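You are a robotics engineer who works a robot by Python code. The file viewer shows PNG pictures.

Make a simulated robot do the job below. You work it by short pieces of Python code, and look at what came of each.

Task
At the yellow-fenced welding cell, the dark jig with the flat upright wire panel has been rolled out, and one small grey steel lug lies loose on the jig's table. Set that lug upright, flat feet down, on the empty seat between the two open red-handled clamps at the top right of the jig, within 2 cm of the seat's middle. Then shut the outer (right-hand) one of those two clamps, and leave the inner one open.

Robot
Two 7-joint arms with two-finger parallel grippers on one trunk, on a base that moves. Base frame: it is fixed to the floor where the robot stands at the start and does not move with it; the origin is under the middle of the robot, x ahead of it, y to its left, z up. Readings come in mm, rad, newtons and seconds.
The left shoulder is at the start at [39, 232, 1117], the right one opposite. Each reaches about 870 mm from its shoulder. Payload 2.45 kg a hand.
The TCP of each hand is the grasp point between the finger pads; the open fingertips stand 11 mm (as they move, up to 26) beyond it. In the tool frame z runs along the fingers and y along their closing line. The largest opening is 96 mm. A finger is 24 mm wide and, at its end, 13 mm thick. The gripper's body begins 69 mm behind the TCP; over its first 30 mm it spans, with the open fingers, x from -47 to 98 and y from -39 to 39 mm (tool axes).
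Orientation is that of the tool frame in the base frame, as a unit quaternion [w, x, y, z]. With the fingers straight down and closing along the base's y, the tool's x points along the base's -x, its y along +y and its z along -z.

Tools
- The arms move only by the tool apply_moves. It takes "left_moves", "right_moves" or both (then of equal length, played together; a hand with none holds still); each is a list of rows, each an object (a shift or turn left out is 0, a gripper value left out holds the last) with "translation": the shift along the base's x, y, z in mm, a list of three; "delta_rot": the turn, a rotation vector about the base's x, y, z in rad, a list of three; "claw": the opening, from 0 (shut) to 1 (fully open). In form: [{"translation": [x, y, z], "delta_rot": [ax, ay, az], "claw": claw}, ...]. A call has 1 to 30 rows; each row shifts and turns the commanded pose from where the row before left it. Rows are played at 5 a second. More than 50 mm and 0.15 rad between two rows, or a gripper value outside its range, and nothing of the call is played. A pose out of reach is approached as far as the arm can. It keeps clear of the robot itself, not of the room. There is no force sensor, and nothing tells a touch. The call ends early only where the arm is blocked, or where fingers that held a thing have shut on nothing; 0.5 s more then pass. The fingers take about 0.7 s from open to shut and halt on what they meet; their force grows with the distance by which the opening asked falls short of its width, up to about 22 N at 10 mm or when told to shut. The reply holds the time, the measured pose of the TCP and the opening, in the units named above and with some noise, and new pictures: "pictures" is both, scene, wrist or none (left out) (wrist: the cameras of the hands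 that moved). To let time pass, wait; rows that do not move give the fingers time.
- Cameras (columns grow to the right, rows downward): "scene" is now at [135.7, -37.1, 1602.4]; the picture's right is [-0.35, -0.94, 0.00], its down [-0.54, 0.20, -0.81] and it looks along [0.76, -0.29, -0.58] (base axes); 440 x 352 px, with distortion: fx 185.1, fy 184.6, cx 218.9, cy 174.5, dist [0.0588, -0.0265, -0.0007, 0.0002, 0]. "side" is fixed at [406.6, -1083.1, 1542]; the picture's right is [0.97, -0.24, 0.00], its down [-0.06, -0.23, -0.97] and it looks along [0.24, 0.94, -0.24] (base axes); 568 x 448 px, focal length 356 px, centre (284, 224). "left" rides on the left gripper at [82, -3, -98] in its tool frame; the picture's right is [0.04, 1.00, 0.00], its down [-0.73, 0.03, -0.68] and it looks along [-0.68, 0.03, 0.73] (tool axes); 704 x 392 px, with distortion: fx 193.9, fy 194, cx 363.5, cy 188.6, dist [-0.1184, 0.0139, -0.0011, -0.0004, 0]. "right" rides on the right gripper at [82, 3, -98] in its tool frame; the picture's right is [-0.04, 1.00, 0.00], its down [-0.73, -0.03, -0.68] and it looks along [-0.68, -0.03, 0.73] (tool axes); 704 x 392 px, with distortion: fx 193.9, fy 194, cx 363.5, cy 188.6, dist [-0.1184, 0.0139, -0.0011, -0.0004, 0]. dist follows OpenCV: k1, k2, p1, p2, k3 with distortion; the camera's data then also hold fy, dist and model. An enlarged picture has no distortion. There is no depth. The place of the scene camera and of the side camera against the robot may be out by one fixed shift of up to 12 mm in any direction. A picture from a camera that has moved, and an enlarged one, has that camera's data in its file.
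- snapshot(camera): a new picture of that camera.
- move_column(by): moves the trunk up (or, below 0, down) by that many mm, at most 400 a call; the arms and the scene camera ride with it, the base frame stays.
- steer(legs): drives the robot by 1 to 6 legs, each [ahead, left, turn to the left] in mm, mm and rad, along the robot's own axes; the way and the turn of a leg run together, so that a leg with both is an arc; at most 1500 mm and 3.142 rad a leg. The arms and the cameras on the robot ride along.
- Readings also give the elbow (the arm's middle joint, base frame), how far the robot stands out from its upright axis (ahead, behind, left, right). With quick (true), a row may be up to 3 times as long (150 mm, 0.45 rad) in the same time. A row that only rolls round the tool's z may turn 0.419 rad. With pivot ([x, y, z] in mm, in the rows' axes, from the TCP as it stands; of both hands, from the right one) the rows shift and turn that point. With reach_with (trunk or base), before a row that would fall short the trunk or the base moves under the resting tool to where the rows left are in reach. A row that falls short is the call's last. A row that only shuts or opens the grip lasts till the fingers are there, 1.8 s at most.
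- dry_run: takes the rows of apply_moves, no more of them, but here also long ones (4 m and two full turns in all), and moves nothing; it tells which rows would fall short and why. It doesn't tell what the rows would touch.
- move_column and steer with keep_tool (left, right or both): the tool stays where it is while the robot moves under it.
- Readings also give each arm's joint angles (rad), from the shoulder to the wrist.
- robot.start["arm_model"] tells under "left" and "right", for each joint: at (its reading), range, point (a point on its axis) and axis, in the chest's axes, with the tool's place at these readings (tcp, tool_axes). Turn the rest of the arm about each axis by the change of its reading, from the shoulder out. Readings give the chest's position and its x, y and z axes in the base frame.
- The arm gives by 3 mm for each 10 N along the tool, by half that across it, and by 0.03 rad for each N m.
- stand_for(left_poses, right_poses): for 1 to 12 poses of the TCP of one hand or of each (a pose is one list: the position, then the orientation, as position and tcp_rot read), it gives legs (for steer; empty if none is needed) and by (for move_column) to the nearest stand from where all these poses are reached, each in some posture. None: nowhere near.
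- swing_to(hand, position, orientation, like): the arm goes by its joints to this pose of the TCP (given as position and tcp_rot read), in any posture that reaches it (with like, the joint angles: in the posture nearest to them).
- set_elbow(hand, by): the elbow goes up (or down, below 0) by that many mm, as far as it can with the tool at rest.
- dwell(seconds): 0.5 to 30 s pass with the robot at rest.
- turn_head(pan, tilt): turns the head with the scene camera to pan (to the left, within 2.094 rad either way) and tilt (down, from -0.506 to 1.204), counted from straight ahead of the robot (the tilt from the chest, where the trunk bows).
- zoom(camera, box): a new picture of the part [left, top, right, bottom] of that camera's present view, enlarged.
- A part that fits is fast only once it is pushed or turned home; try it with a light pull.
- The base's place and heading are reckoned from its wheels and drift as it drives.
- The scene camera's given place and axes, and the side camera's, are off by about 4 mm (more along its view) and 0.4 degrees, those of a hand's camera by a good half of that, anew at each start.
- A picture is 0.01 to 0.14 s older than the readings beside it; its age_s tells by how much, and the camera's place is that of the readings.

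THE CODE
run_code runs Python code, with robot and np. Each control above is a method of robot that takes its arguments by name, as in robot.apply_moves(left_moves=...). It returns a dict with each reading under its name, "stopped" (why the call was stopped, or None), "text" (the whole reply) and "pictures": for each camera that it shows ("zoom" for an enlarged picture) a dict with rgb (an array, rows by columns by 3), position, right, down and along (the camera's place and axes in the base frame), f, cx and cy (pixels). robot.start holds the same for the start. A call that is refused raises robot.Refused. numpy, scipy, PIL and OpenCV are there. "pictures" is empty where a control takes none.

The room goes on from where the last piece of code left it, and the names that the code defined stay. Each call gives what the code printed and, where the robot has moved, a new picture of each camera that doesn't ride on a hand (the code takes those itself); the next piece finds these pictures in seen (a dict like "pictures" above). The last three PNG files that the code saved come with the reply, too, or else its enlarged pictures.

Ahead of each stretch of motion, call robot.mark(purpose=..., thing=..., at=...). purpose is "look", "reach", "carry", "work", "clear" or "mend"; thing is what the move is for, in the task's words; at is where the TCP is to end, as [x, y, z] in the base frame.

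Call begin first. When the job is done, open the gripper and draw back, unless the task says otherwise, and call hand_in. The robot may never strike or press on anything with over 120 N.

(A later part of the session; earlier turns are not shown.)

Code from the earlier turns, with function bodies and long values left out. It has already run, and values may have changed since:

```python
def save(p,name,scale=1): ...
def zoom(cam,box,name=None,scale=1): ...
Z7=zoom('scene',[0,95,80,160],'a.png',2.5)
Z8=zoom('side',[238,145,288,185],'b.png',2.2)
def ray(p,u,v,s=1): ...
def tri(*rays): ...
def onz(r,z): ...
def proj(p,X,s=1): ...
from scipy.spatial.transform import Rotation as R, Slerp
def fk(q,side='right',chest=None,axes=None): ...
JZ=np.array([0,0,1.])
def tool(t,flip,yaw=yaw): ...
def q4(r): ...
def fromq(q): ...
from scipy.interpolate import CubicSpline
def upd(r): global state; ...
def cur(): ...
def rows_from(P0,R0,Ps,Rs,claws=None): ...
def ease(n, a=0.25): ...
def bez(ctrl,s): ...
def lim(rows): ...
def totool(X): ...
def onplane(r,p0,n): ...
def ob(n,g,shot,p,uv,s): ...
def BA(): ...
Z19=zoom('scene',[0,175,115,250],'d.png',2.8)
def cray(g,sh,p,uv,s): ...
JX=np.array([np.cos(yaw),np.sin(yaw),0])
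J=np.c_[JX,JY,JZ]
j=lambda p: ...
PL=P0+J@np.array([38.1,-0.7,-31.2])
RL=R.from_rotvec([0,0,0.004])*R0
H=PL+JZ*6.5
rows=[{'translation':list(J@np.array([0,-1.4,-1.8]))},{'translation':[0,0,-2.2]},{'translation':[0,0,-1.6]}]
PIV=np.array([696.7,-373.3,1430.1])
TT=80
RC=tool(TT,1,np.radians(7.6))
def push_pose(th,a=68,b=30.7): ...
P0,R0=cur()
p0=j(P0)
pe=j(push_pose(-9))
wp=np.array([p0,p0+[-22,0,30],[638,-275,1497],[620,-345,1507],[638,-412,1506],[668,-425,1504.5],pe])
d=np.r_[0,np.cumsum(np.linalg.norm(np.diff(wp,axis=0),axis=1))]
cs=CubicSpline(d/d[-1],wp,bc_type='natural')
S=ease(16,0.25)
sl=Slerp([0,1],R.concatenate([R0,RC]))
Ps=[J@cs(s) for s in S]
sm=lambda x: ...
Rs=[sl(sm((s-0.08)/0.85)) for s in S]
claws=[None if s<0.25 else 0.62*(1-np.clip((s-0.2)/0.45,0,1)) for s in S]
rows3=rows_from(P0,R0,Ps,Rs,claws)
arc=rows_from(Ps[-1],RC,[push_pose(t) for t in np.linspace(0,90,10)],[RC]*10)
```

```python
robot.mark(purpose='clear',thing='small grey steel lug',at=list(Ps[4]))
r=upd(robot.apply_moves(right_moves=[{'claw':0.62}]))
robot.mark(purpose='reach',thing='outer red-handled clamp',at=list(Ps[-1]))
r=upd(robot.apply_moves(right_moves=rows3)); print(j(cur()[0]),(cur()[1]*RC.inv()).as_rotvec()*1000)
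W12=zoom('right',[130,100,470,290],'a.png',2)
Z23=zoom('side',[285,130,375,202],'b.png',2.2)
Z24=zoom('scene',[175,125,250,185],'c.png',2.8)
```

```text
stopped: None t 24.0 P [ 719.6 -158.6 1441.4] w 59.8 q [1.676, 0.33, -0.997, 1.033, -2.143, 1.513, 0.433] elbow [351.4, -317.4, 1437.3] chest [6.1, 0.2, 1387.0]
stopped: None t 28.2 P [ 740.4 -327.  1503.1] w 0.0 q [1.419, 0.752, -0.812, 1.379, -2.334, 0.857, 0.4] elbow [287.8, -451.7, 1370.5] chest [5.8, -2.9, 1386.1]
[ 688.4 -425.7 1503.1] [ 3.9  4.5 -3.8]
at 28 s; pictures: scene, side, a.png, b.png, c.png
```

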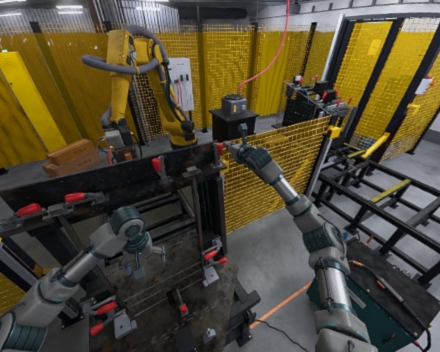

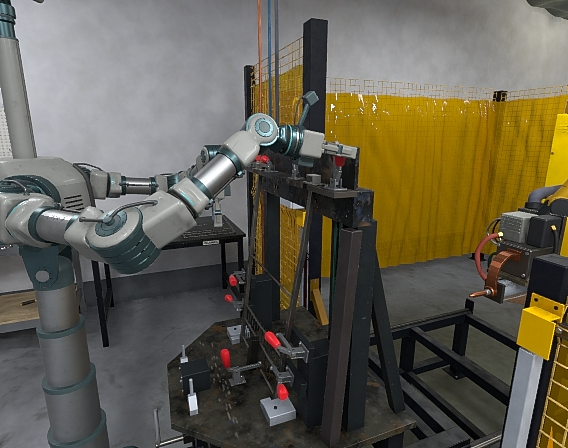

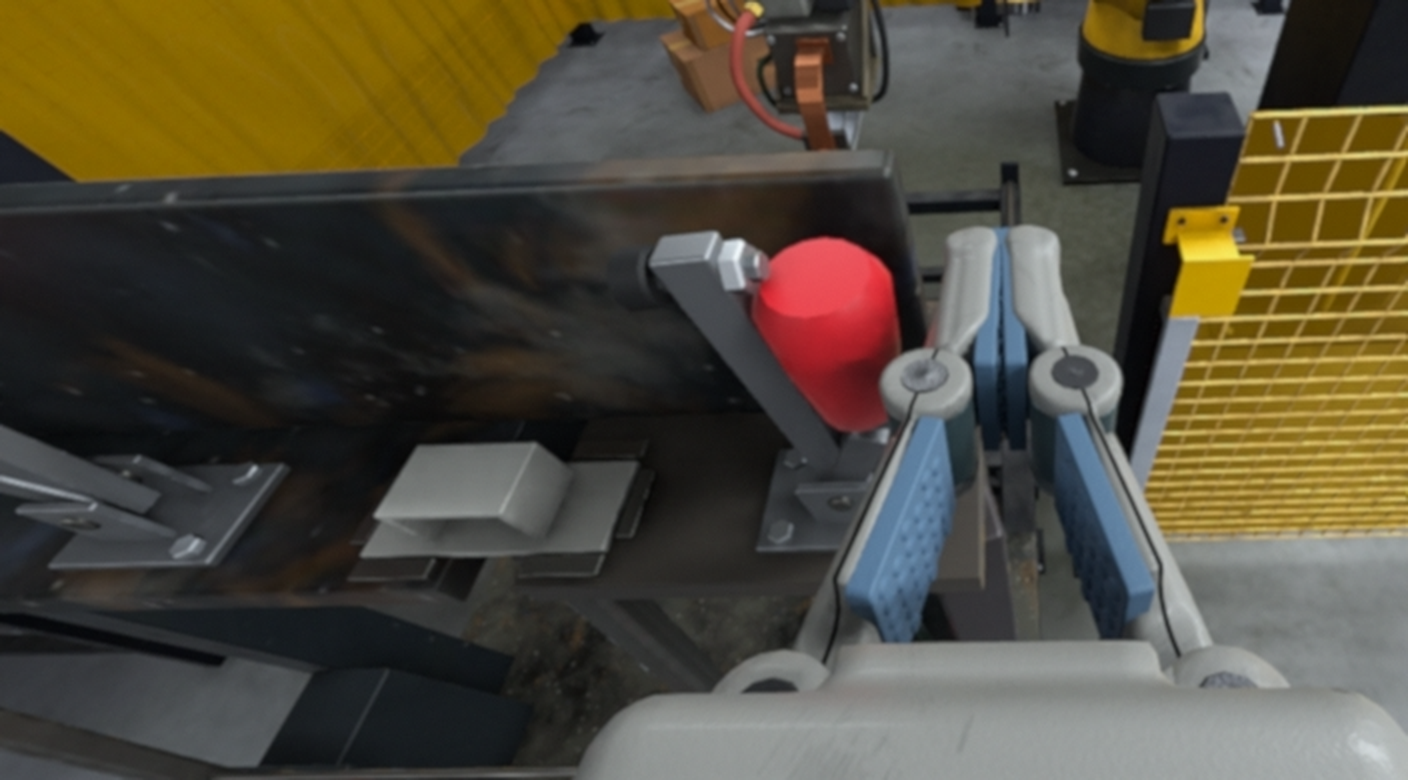

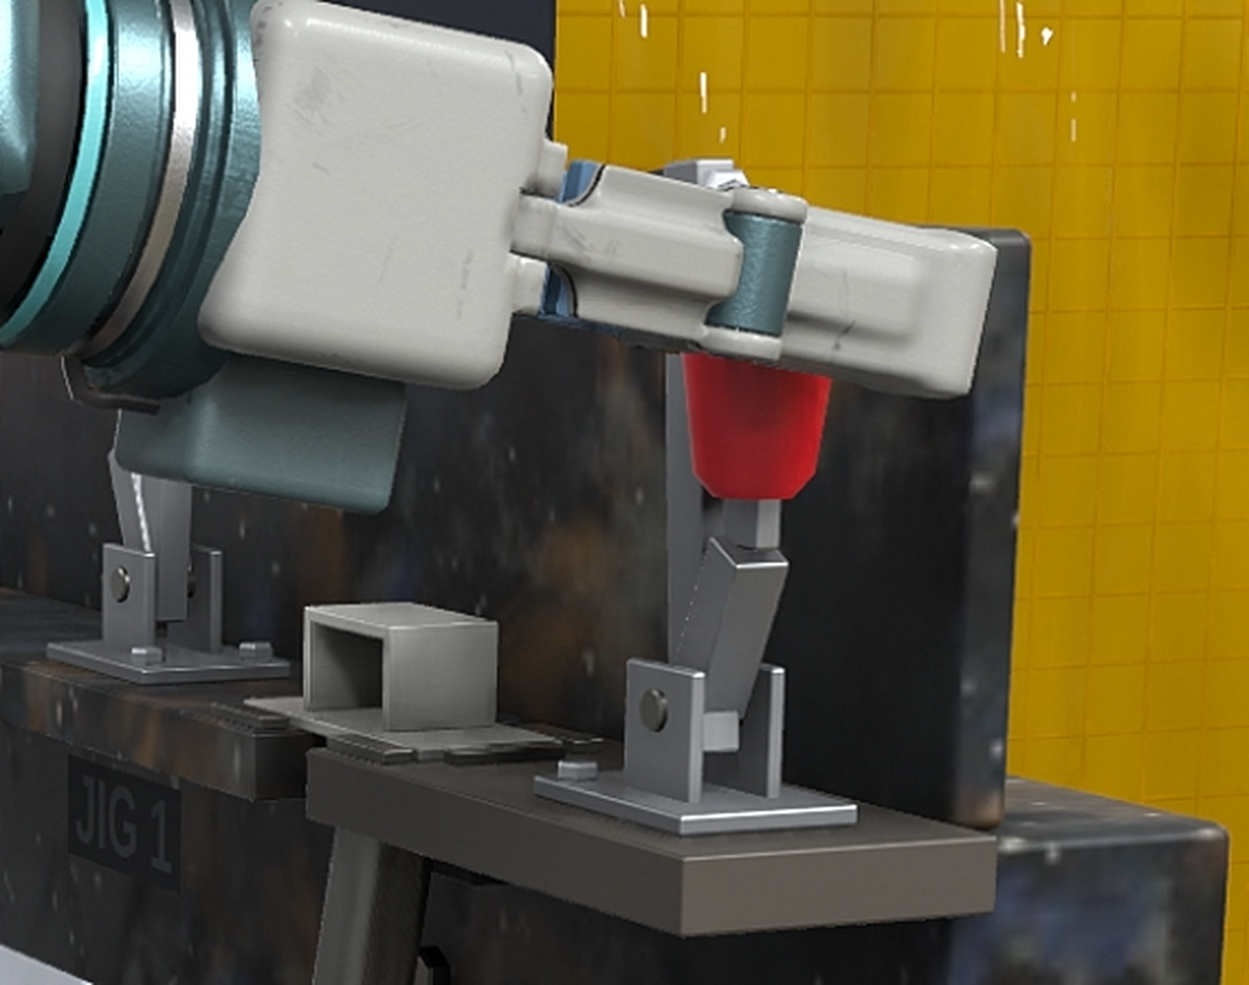

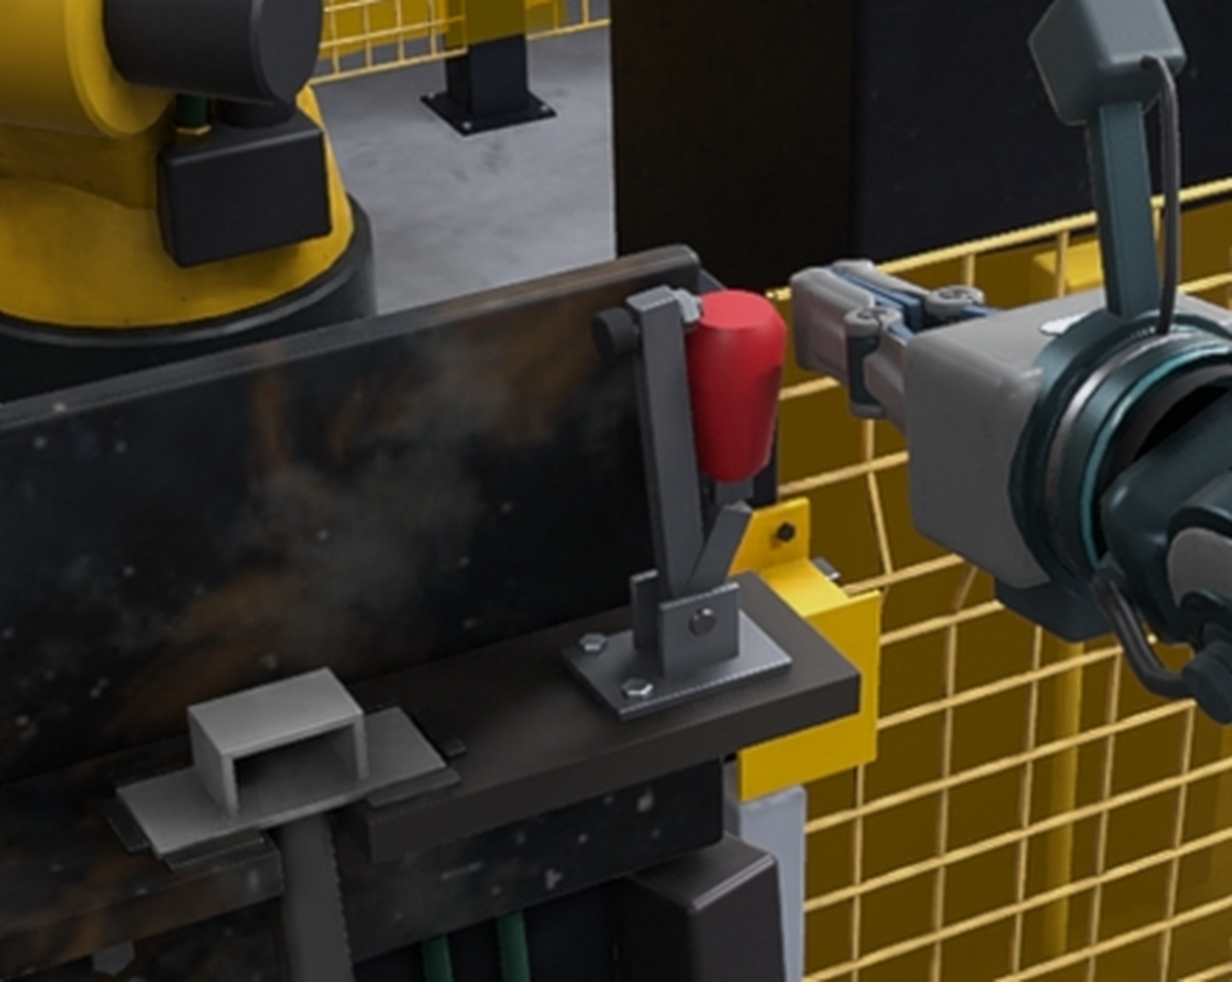

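```python
P0,R0=cur()
ths=-9+ease(14,0.25)*(83+9)
Ps=[push_pose(t) for t in ths]
robot.mark(purpose='work',thing='outer red-handled clamp',at=list(push_pose(87)))
r=upd(robot.apply_moves(right_moves=rows_from(P0,R0,Ps,[R0]*len(Ps)))); CMD=Ps[-1].copy(); RCM=R0
print(j(cur()[0]),j(CMD),(cur()[1]*RCM.inv()).as_rotvec()*1000)
W13=zoom('right',[220,100,520,270],'a.png',2)
Z25=zoom('side',[292,150,352,198],'b.png',2.2)
Z26=zoom('scene',[175,135,240,187],'c.png',2.8)
```

```text
stopped: None t 31.4 P [ 726.2 -220.3 1478.2] w 0.0 q [1.365, 0.628, -0.843, 1.55, -2.599, 0.991, 0.66] elbow [307.0, -414.0, 1350.0] chest [6.5, -1.0, 1386.5]
[ 689.  -318.  1478.2] [ 688.8 -319.5 1479.4] [0. 0. 0.]
at 31 s; pictures: scene, side, a.png, b.png, c.png
```

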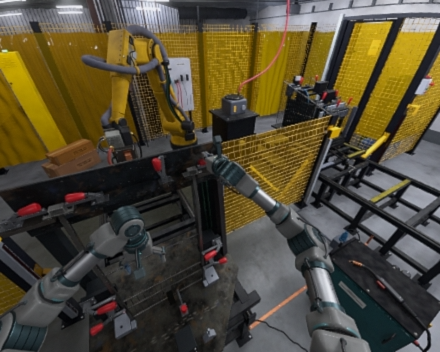

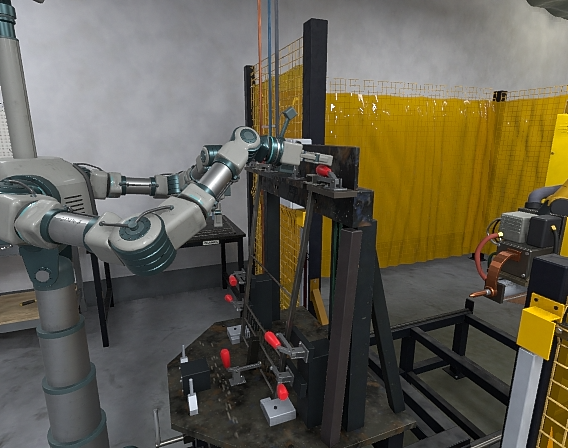

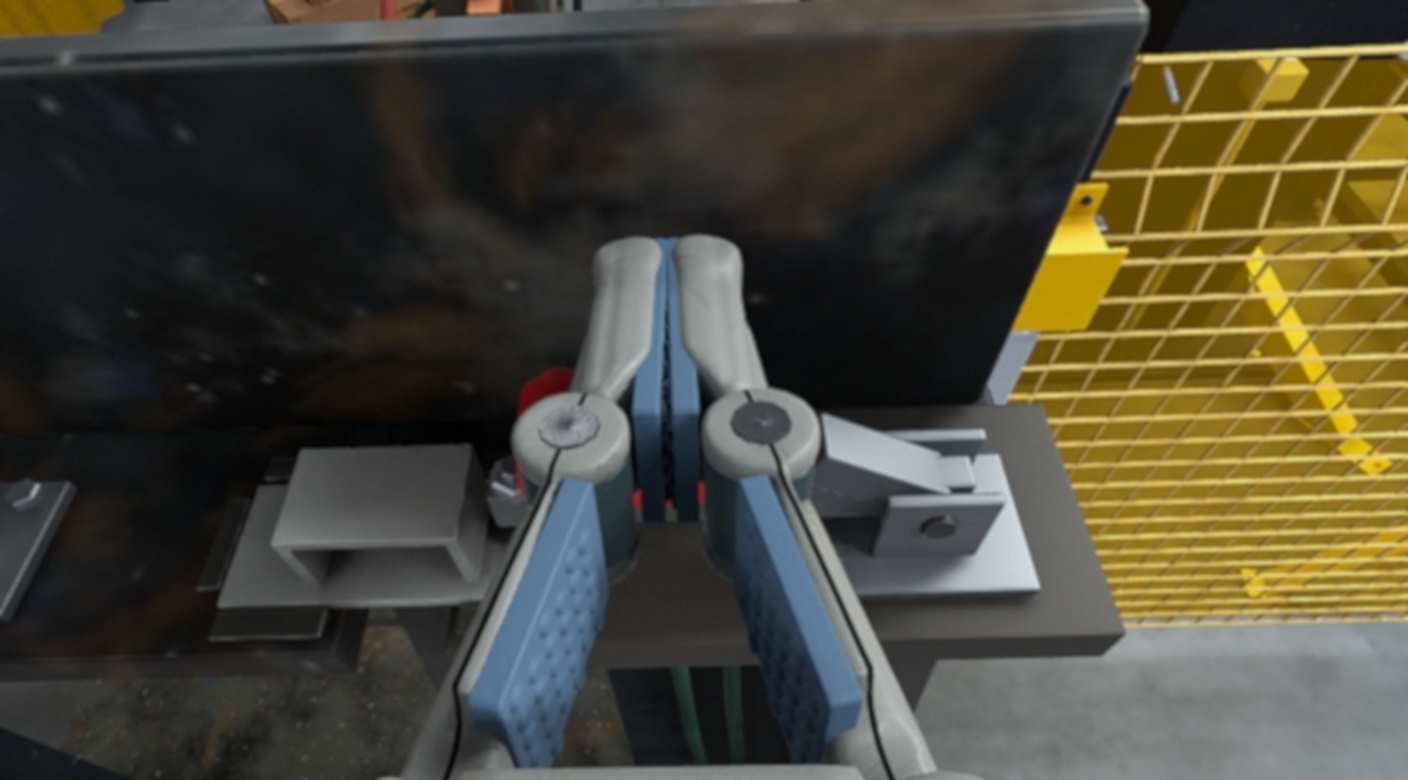

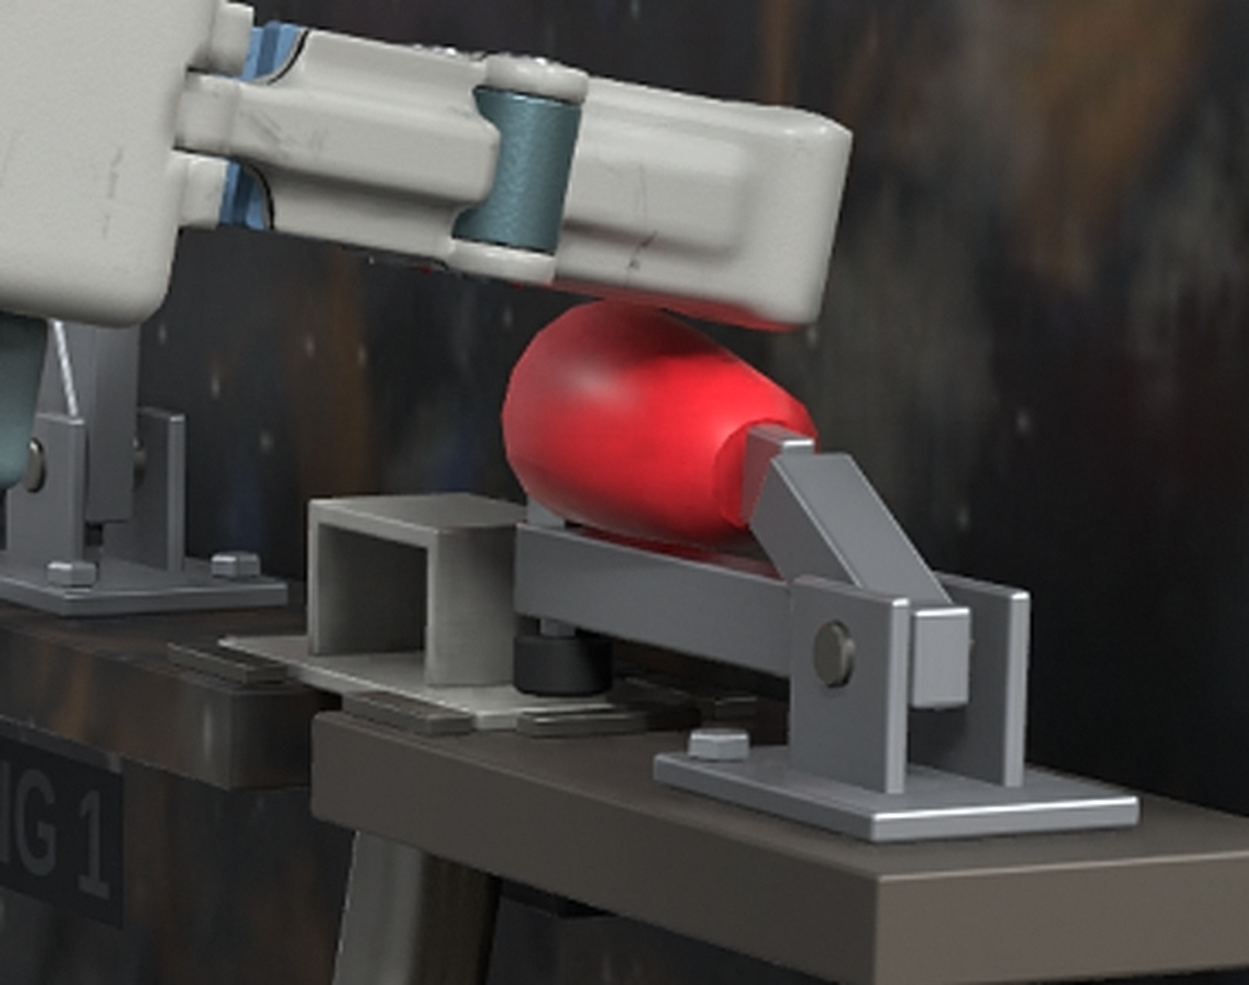

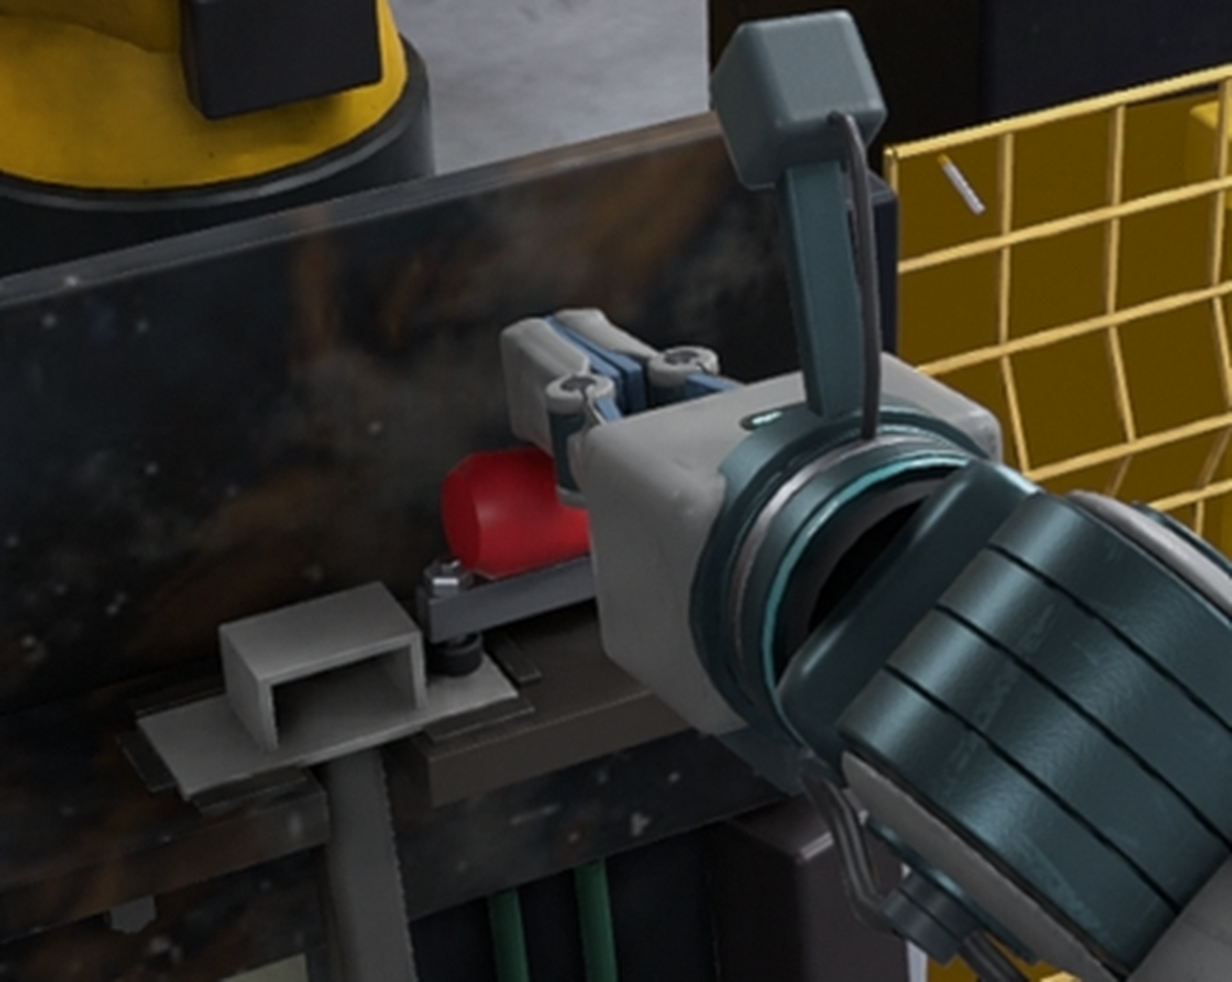

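```python
for uv,xx in (((518,524),692.6),((790,581),692.6),((517,612),692.6),((790,679),692.6),((563,686),696.7),((833,654),687),((476,715),681.2)):
    print(uv,j(onplane(cray('side','d',Z25,uv,2.2),JX*xx,JX)))
print('ref left inner')
for uv,xx in (((598,451),695),((742,483),695),((598,527),695),((742,563),695),((762,540),689.5)):
    print(uv,j(onplane(cray('side','d',Z8,uv,2.2),JX*xx,JX)))
for uv in ((0,503),(540,414),(33,567),(635,471)):
    print(uv,j(onplane(cray('scene','s0',Z7,uv,2.5),JX*694.5,JX)))
print(j(onplane(cray('scene','s0',Z7,(714,438),2.5),JX*689,JX)))
```

```text
(518, 524) [ 692.6 -281.7 1435.8]
(790, 581) [ 692.6 -352.8 1436.2]
(517, 612) [ 692.6 -282.  1424.5]
(790, 679) [ 692.6 -353.5 1424.4]
(563, 686) [ 696.7 -287.4 1415.3]
(833, 654) [ 687.  -373.4 1430. ]
(476, 715) [ 681.2 -293.2 1413.1]
ref left inner
(598, 451) [ 695.   177.4 1435.8]
(742, 483) [ 695.   111.2 1435.7]
(598, 527) [ 695.   177.9 1424.1]
(742, 563) [ 695.   111.6 1424. ]
(762, 540) [ 689.5   87.4 1429.4]
(0, 503) [ 694.5  178.4 1434.9]
(540, 414) [ 694.5  108.  1436.3]
(33, 567) [ 694.5  179.9 1424.1]
(635, 471) [ 694.5  100.  1424.4]
[ 689.    85.7 1429.6]
at 31 s; pictures: none, as the robot has not moved
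```

```python
r=upd(robot.apply_moves(right_moves=[{'translation':list(J@np.array([0,0.7,-2.2]))},{'translation':list(J@np.array([0,0.3,-1.8]))}]))
print(j(cur()[0]),(cur()[1]*RCM.inv()).as_rotvec()*1000)
Z27=zoom('side',[292,150,352,198],'b.png',2.2)
Z28=zoom('scene',[175,135,240,187],'c.png',2.8)
```

```text
stopped: None t 31.9 P [ 726.2 -221.4 1475.7] w 0.0 q [1.358, 0.628, -0.843, 1.555, -2.608, 0.99, 0.667] elbow [307.6, -416.2, 1347.2] chest [6.5, -1.0, 1386.5]
[ 688.9 -319.1 1475.7] [-1.3 -0.1  1.5]
at 32 s; pictures: scene, side, b.png, c.png
```

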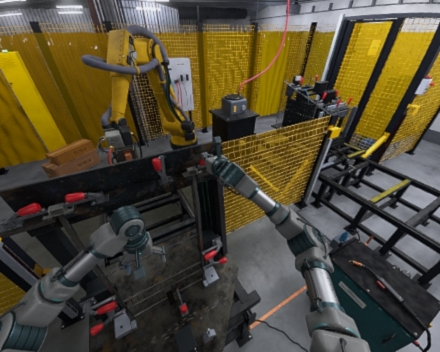

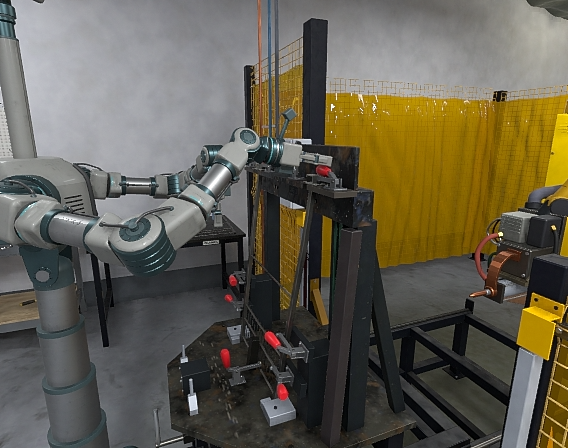

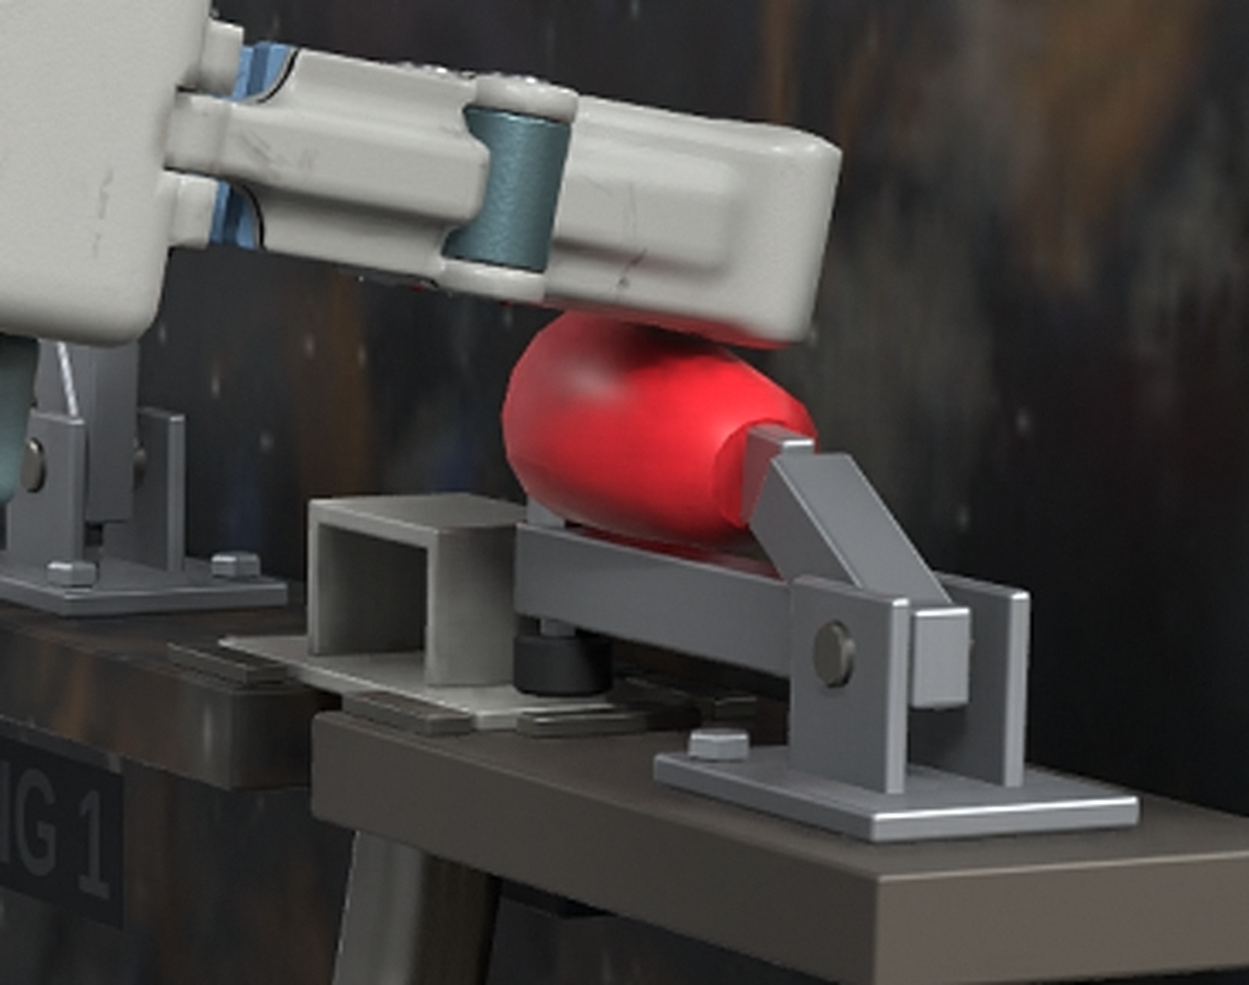

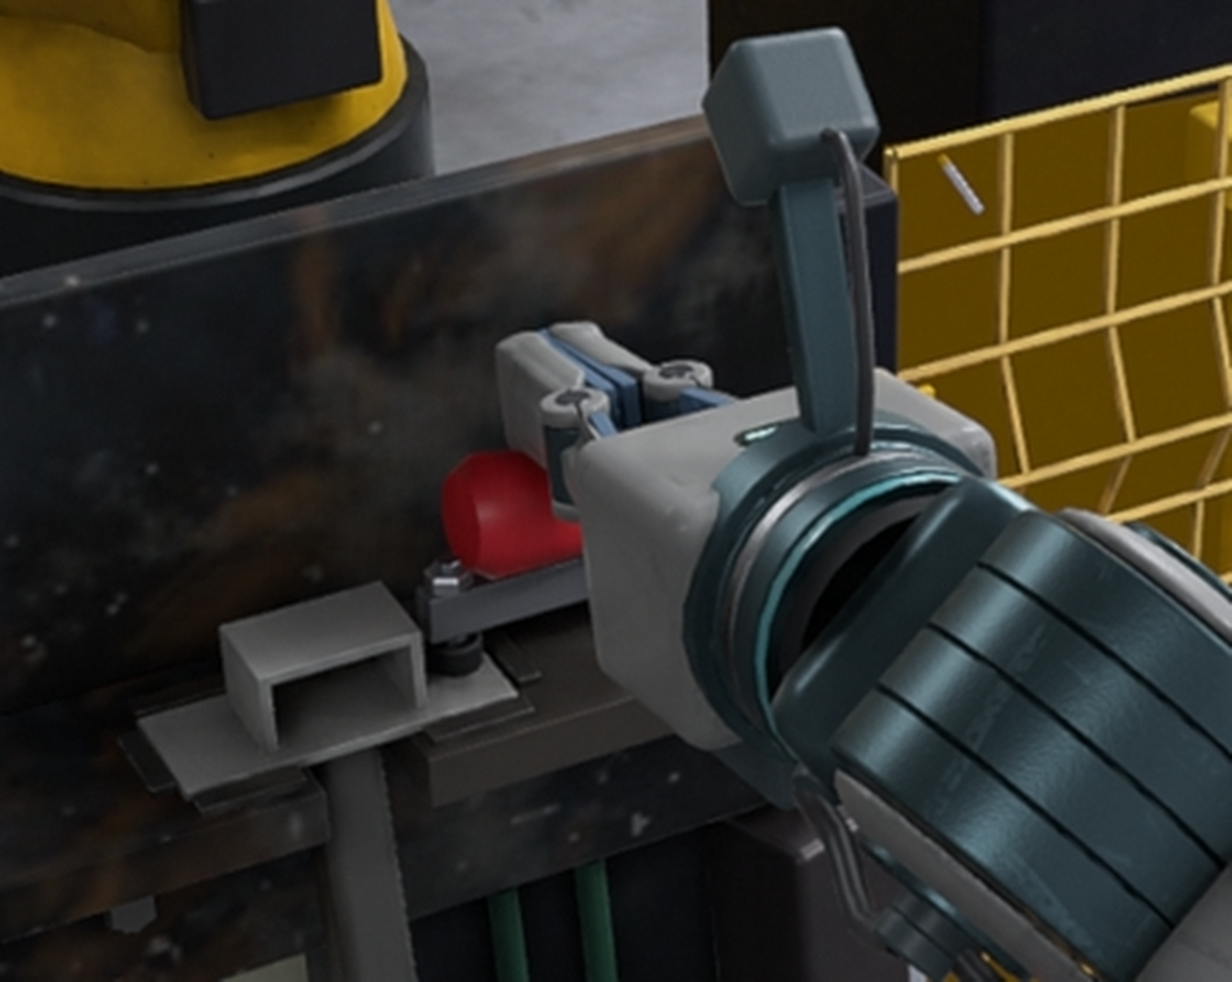

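```python
print('ref pad', [j(onplane(cray('side','d',Z8,uv,2.2),JX*699,JX)) for uv in ((637,588),(637,545),(650,262))])
print('our pad', [j(onplane(cray('side','d',Z25,uv,2.2),JX*696.7,JX)) for uv in ((563,686),(563,638),(612,298))])
Z29=zoom('side',[305,160,341,188],'a.png',2.2)
Z30=zoom('side',[246,150,272,171],'b.png',2.2)
```

```text
ref pad [array([ 699. ,  171.4, 1415.1]), array([ 699. ,  171.1, 1421.8]), array([ 699. ,  163.1, 1465.2])]
our pad [array([ 696.7, -287.4, 1415.3]), array([ 696.7, -287.1, 1421.5]), array([ 696.7, -298.1, 1465.8])]
at 32 s; pictures: a.png, b.png
```

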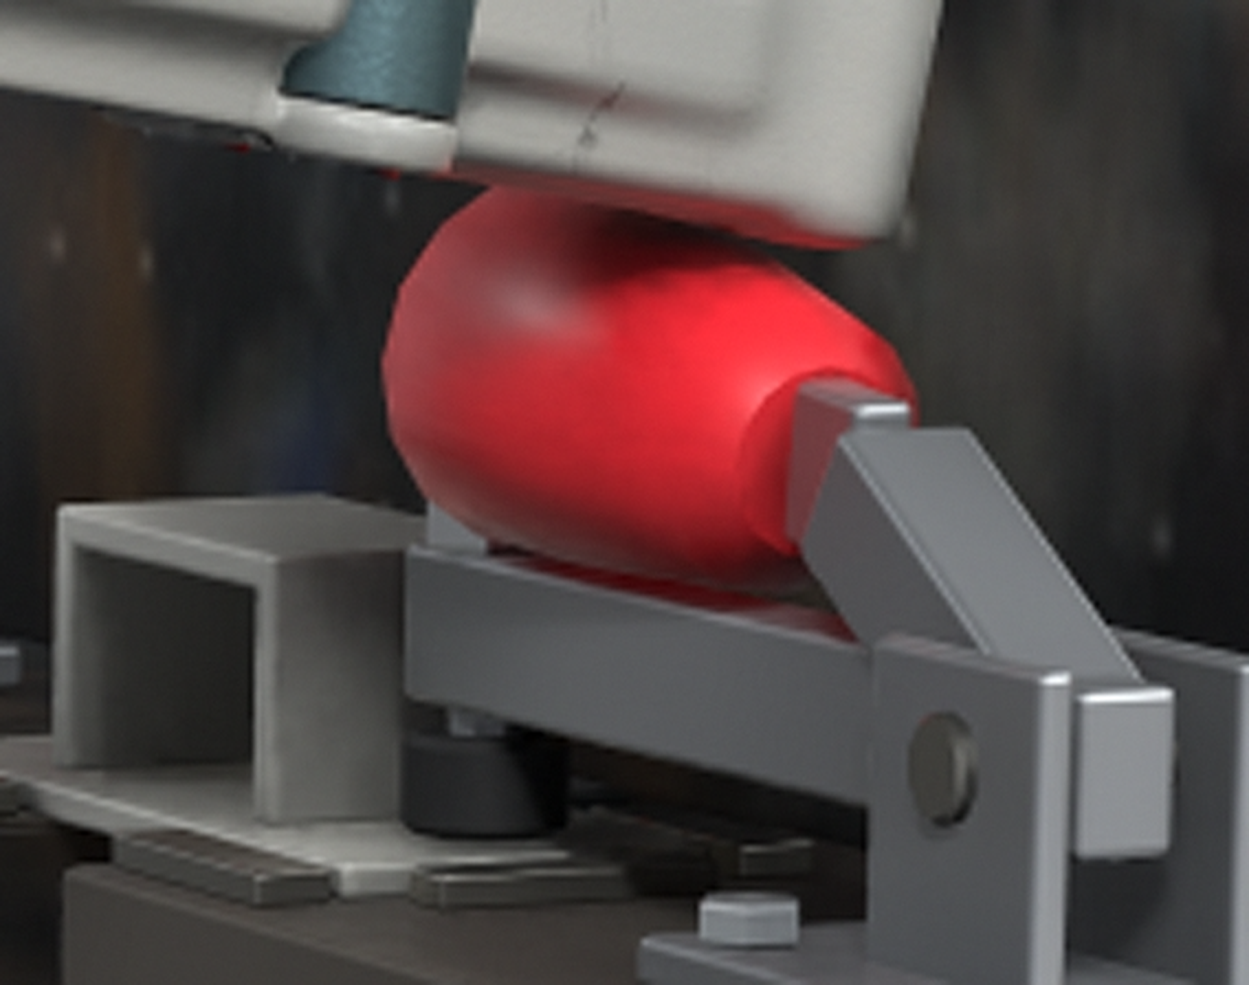

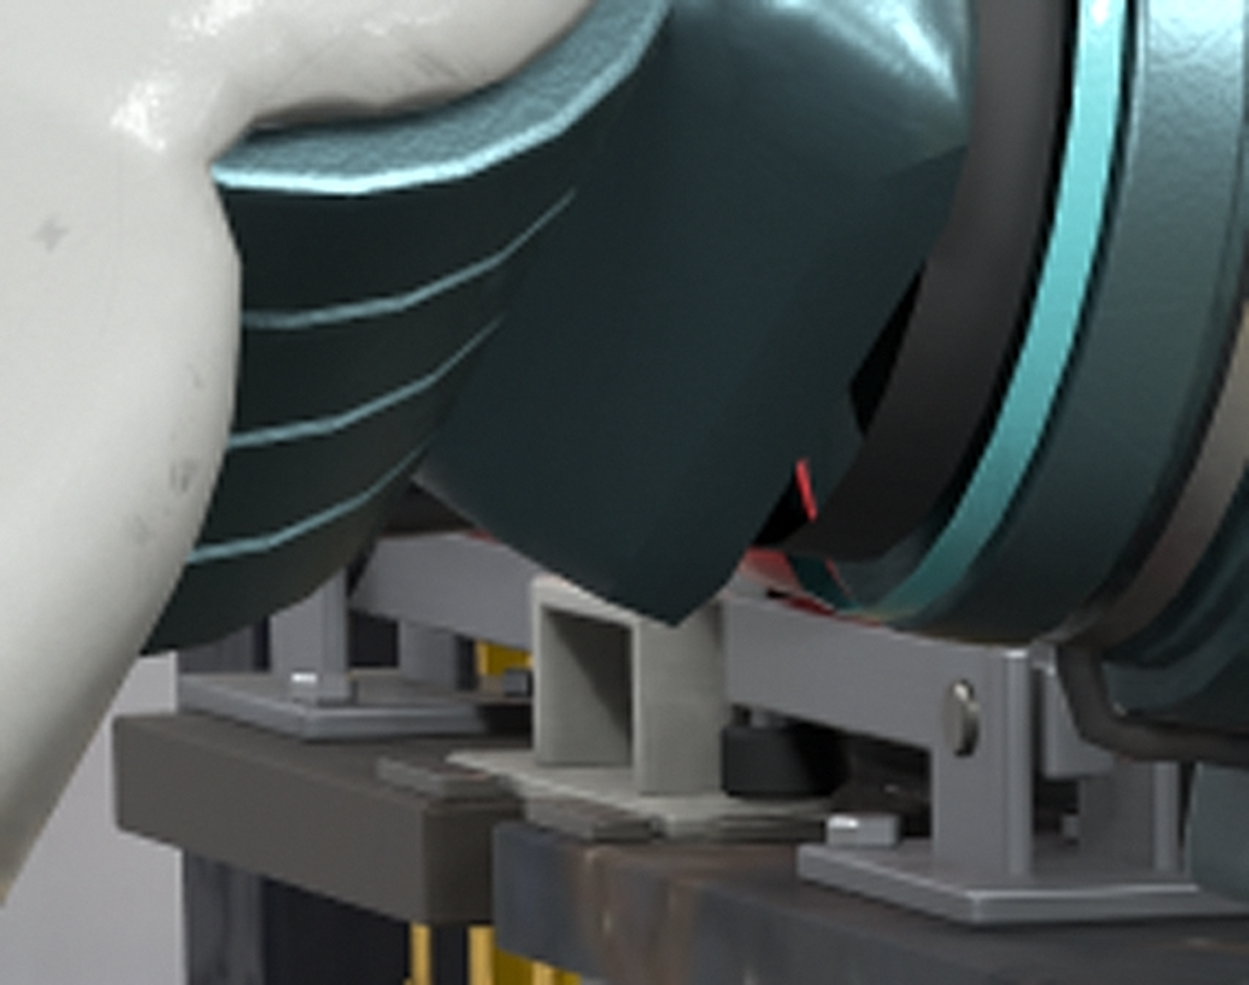

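```python
P0,R0=cur()
E=P0+J@np.array([-150,-25,25.])
S=ease(9,0.35)
Ps=[bez([P0,P0+J@np.array([-12,0,32.]),E],s) for s in S]
claws=[None,None,None,None,0.3,0.6,0.9,1,1]
rows=rows_from(P0,R0,Ps,[R0]*9,claws)
t=robot.dry_run(right_moves=rows)['text']; print(t)
if 'every row' in t:
    robot.mark(purpose='clear',thing='outer red-handled clamp',at=list(E))
    r=upd(robot.apply_moves(right_moves=rows))
Z31=zoom('side',[285,135,365,205],'b.png',2.2)
Z32=zoom('scene',[140,135,235,200],'c.png',2.8)
W14=zoom('right',[190,70,420,200],'a.png',2)
```

```text
every row is in reach
stopped: None t 34.2 P [ 581.6 -266.6 1501.8] w 95.6 q [1.293, 0.96, -0.717, 2.07, -2.452, 1.211, 0.796] elbow [230.7, -501.1, 1352.5] chest [5.9, -2.4, 1386.2]
at 34 s; pictures: scene, side, b.png, c.png, a.png
```

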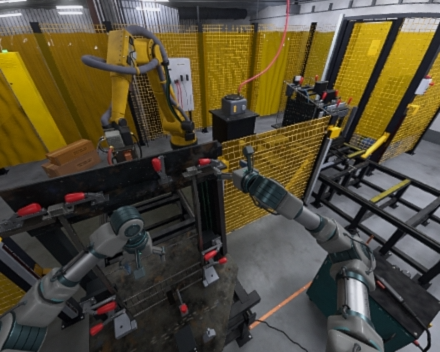

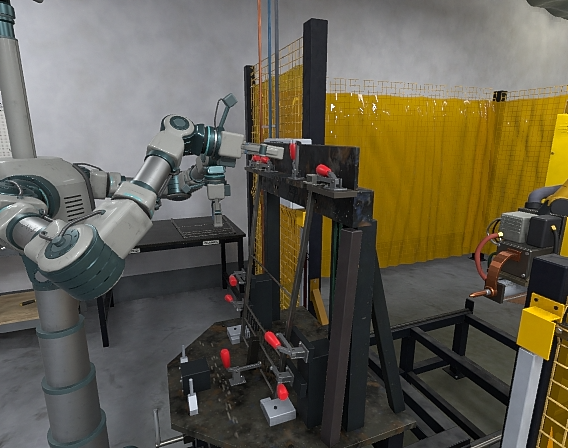

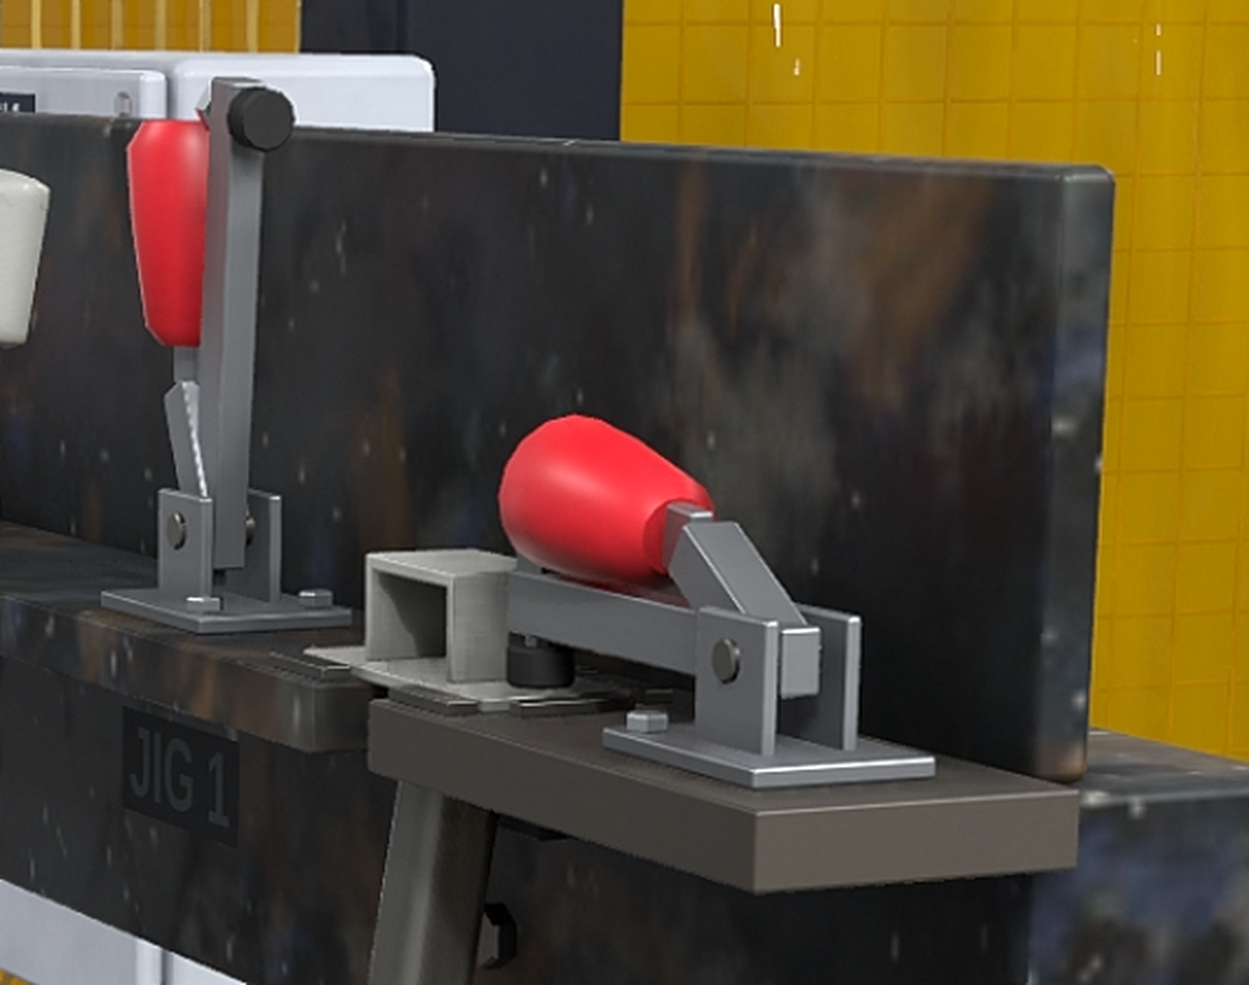

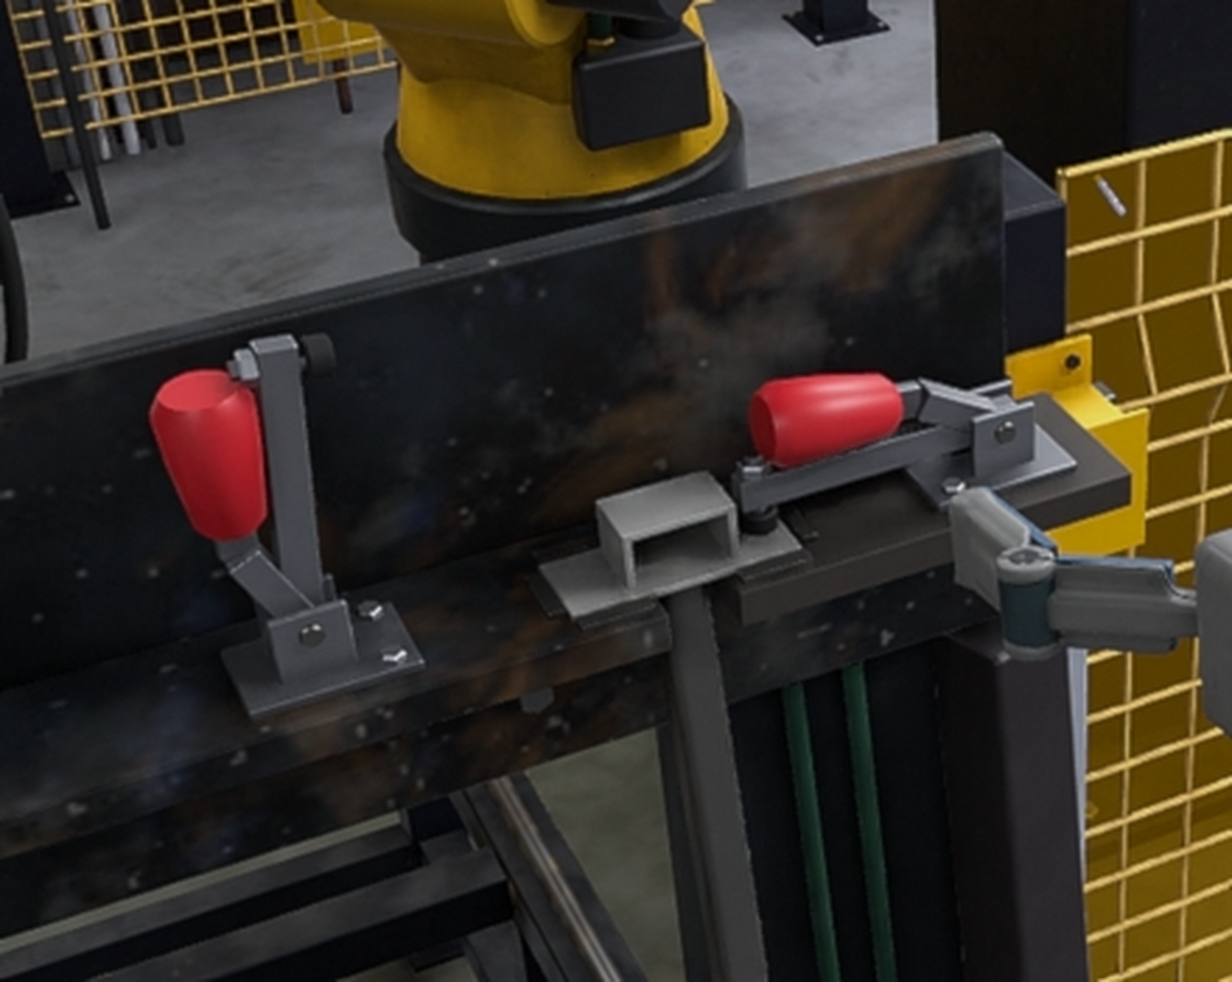

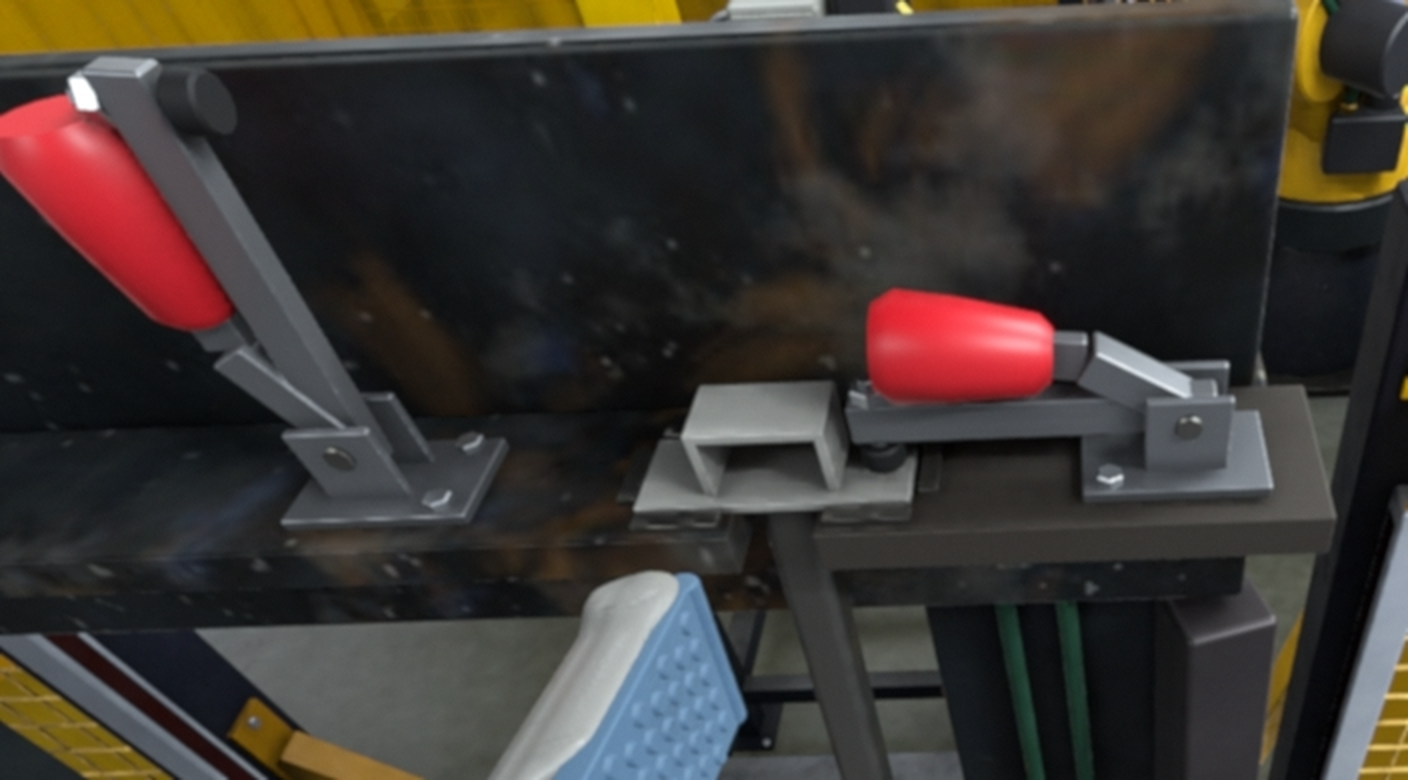

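Request:
hand_in()

```text
Handed in.
```

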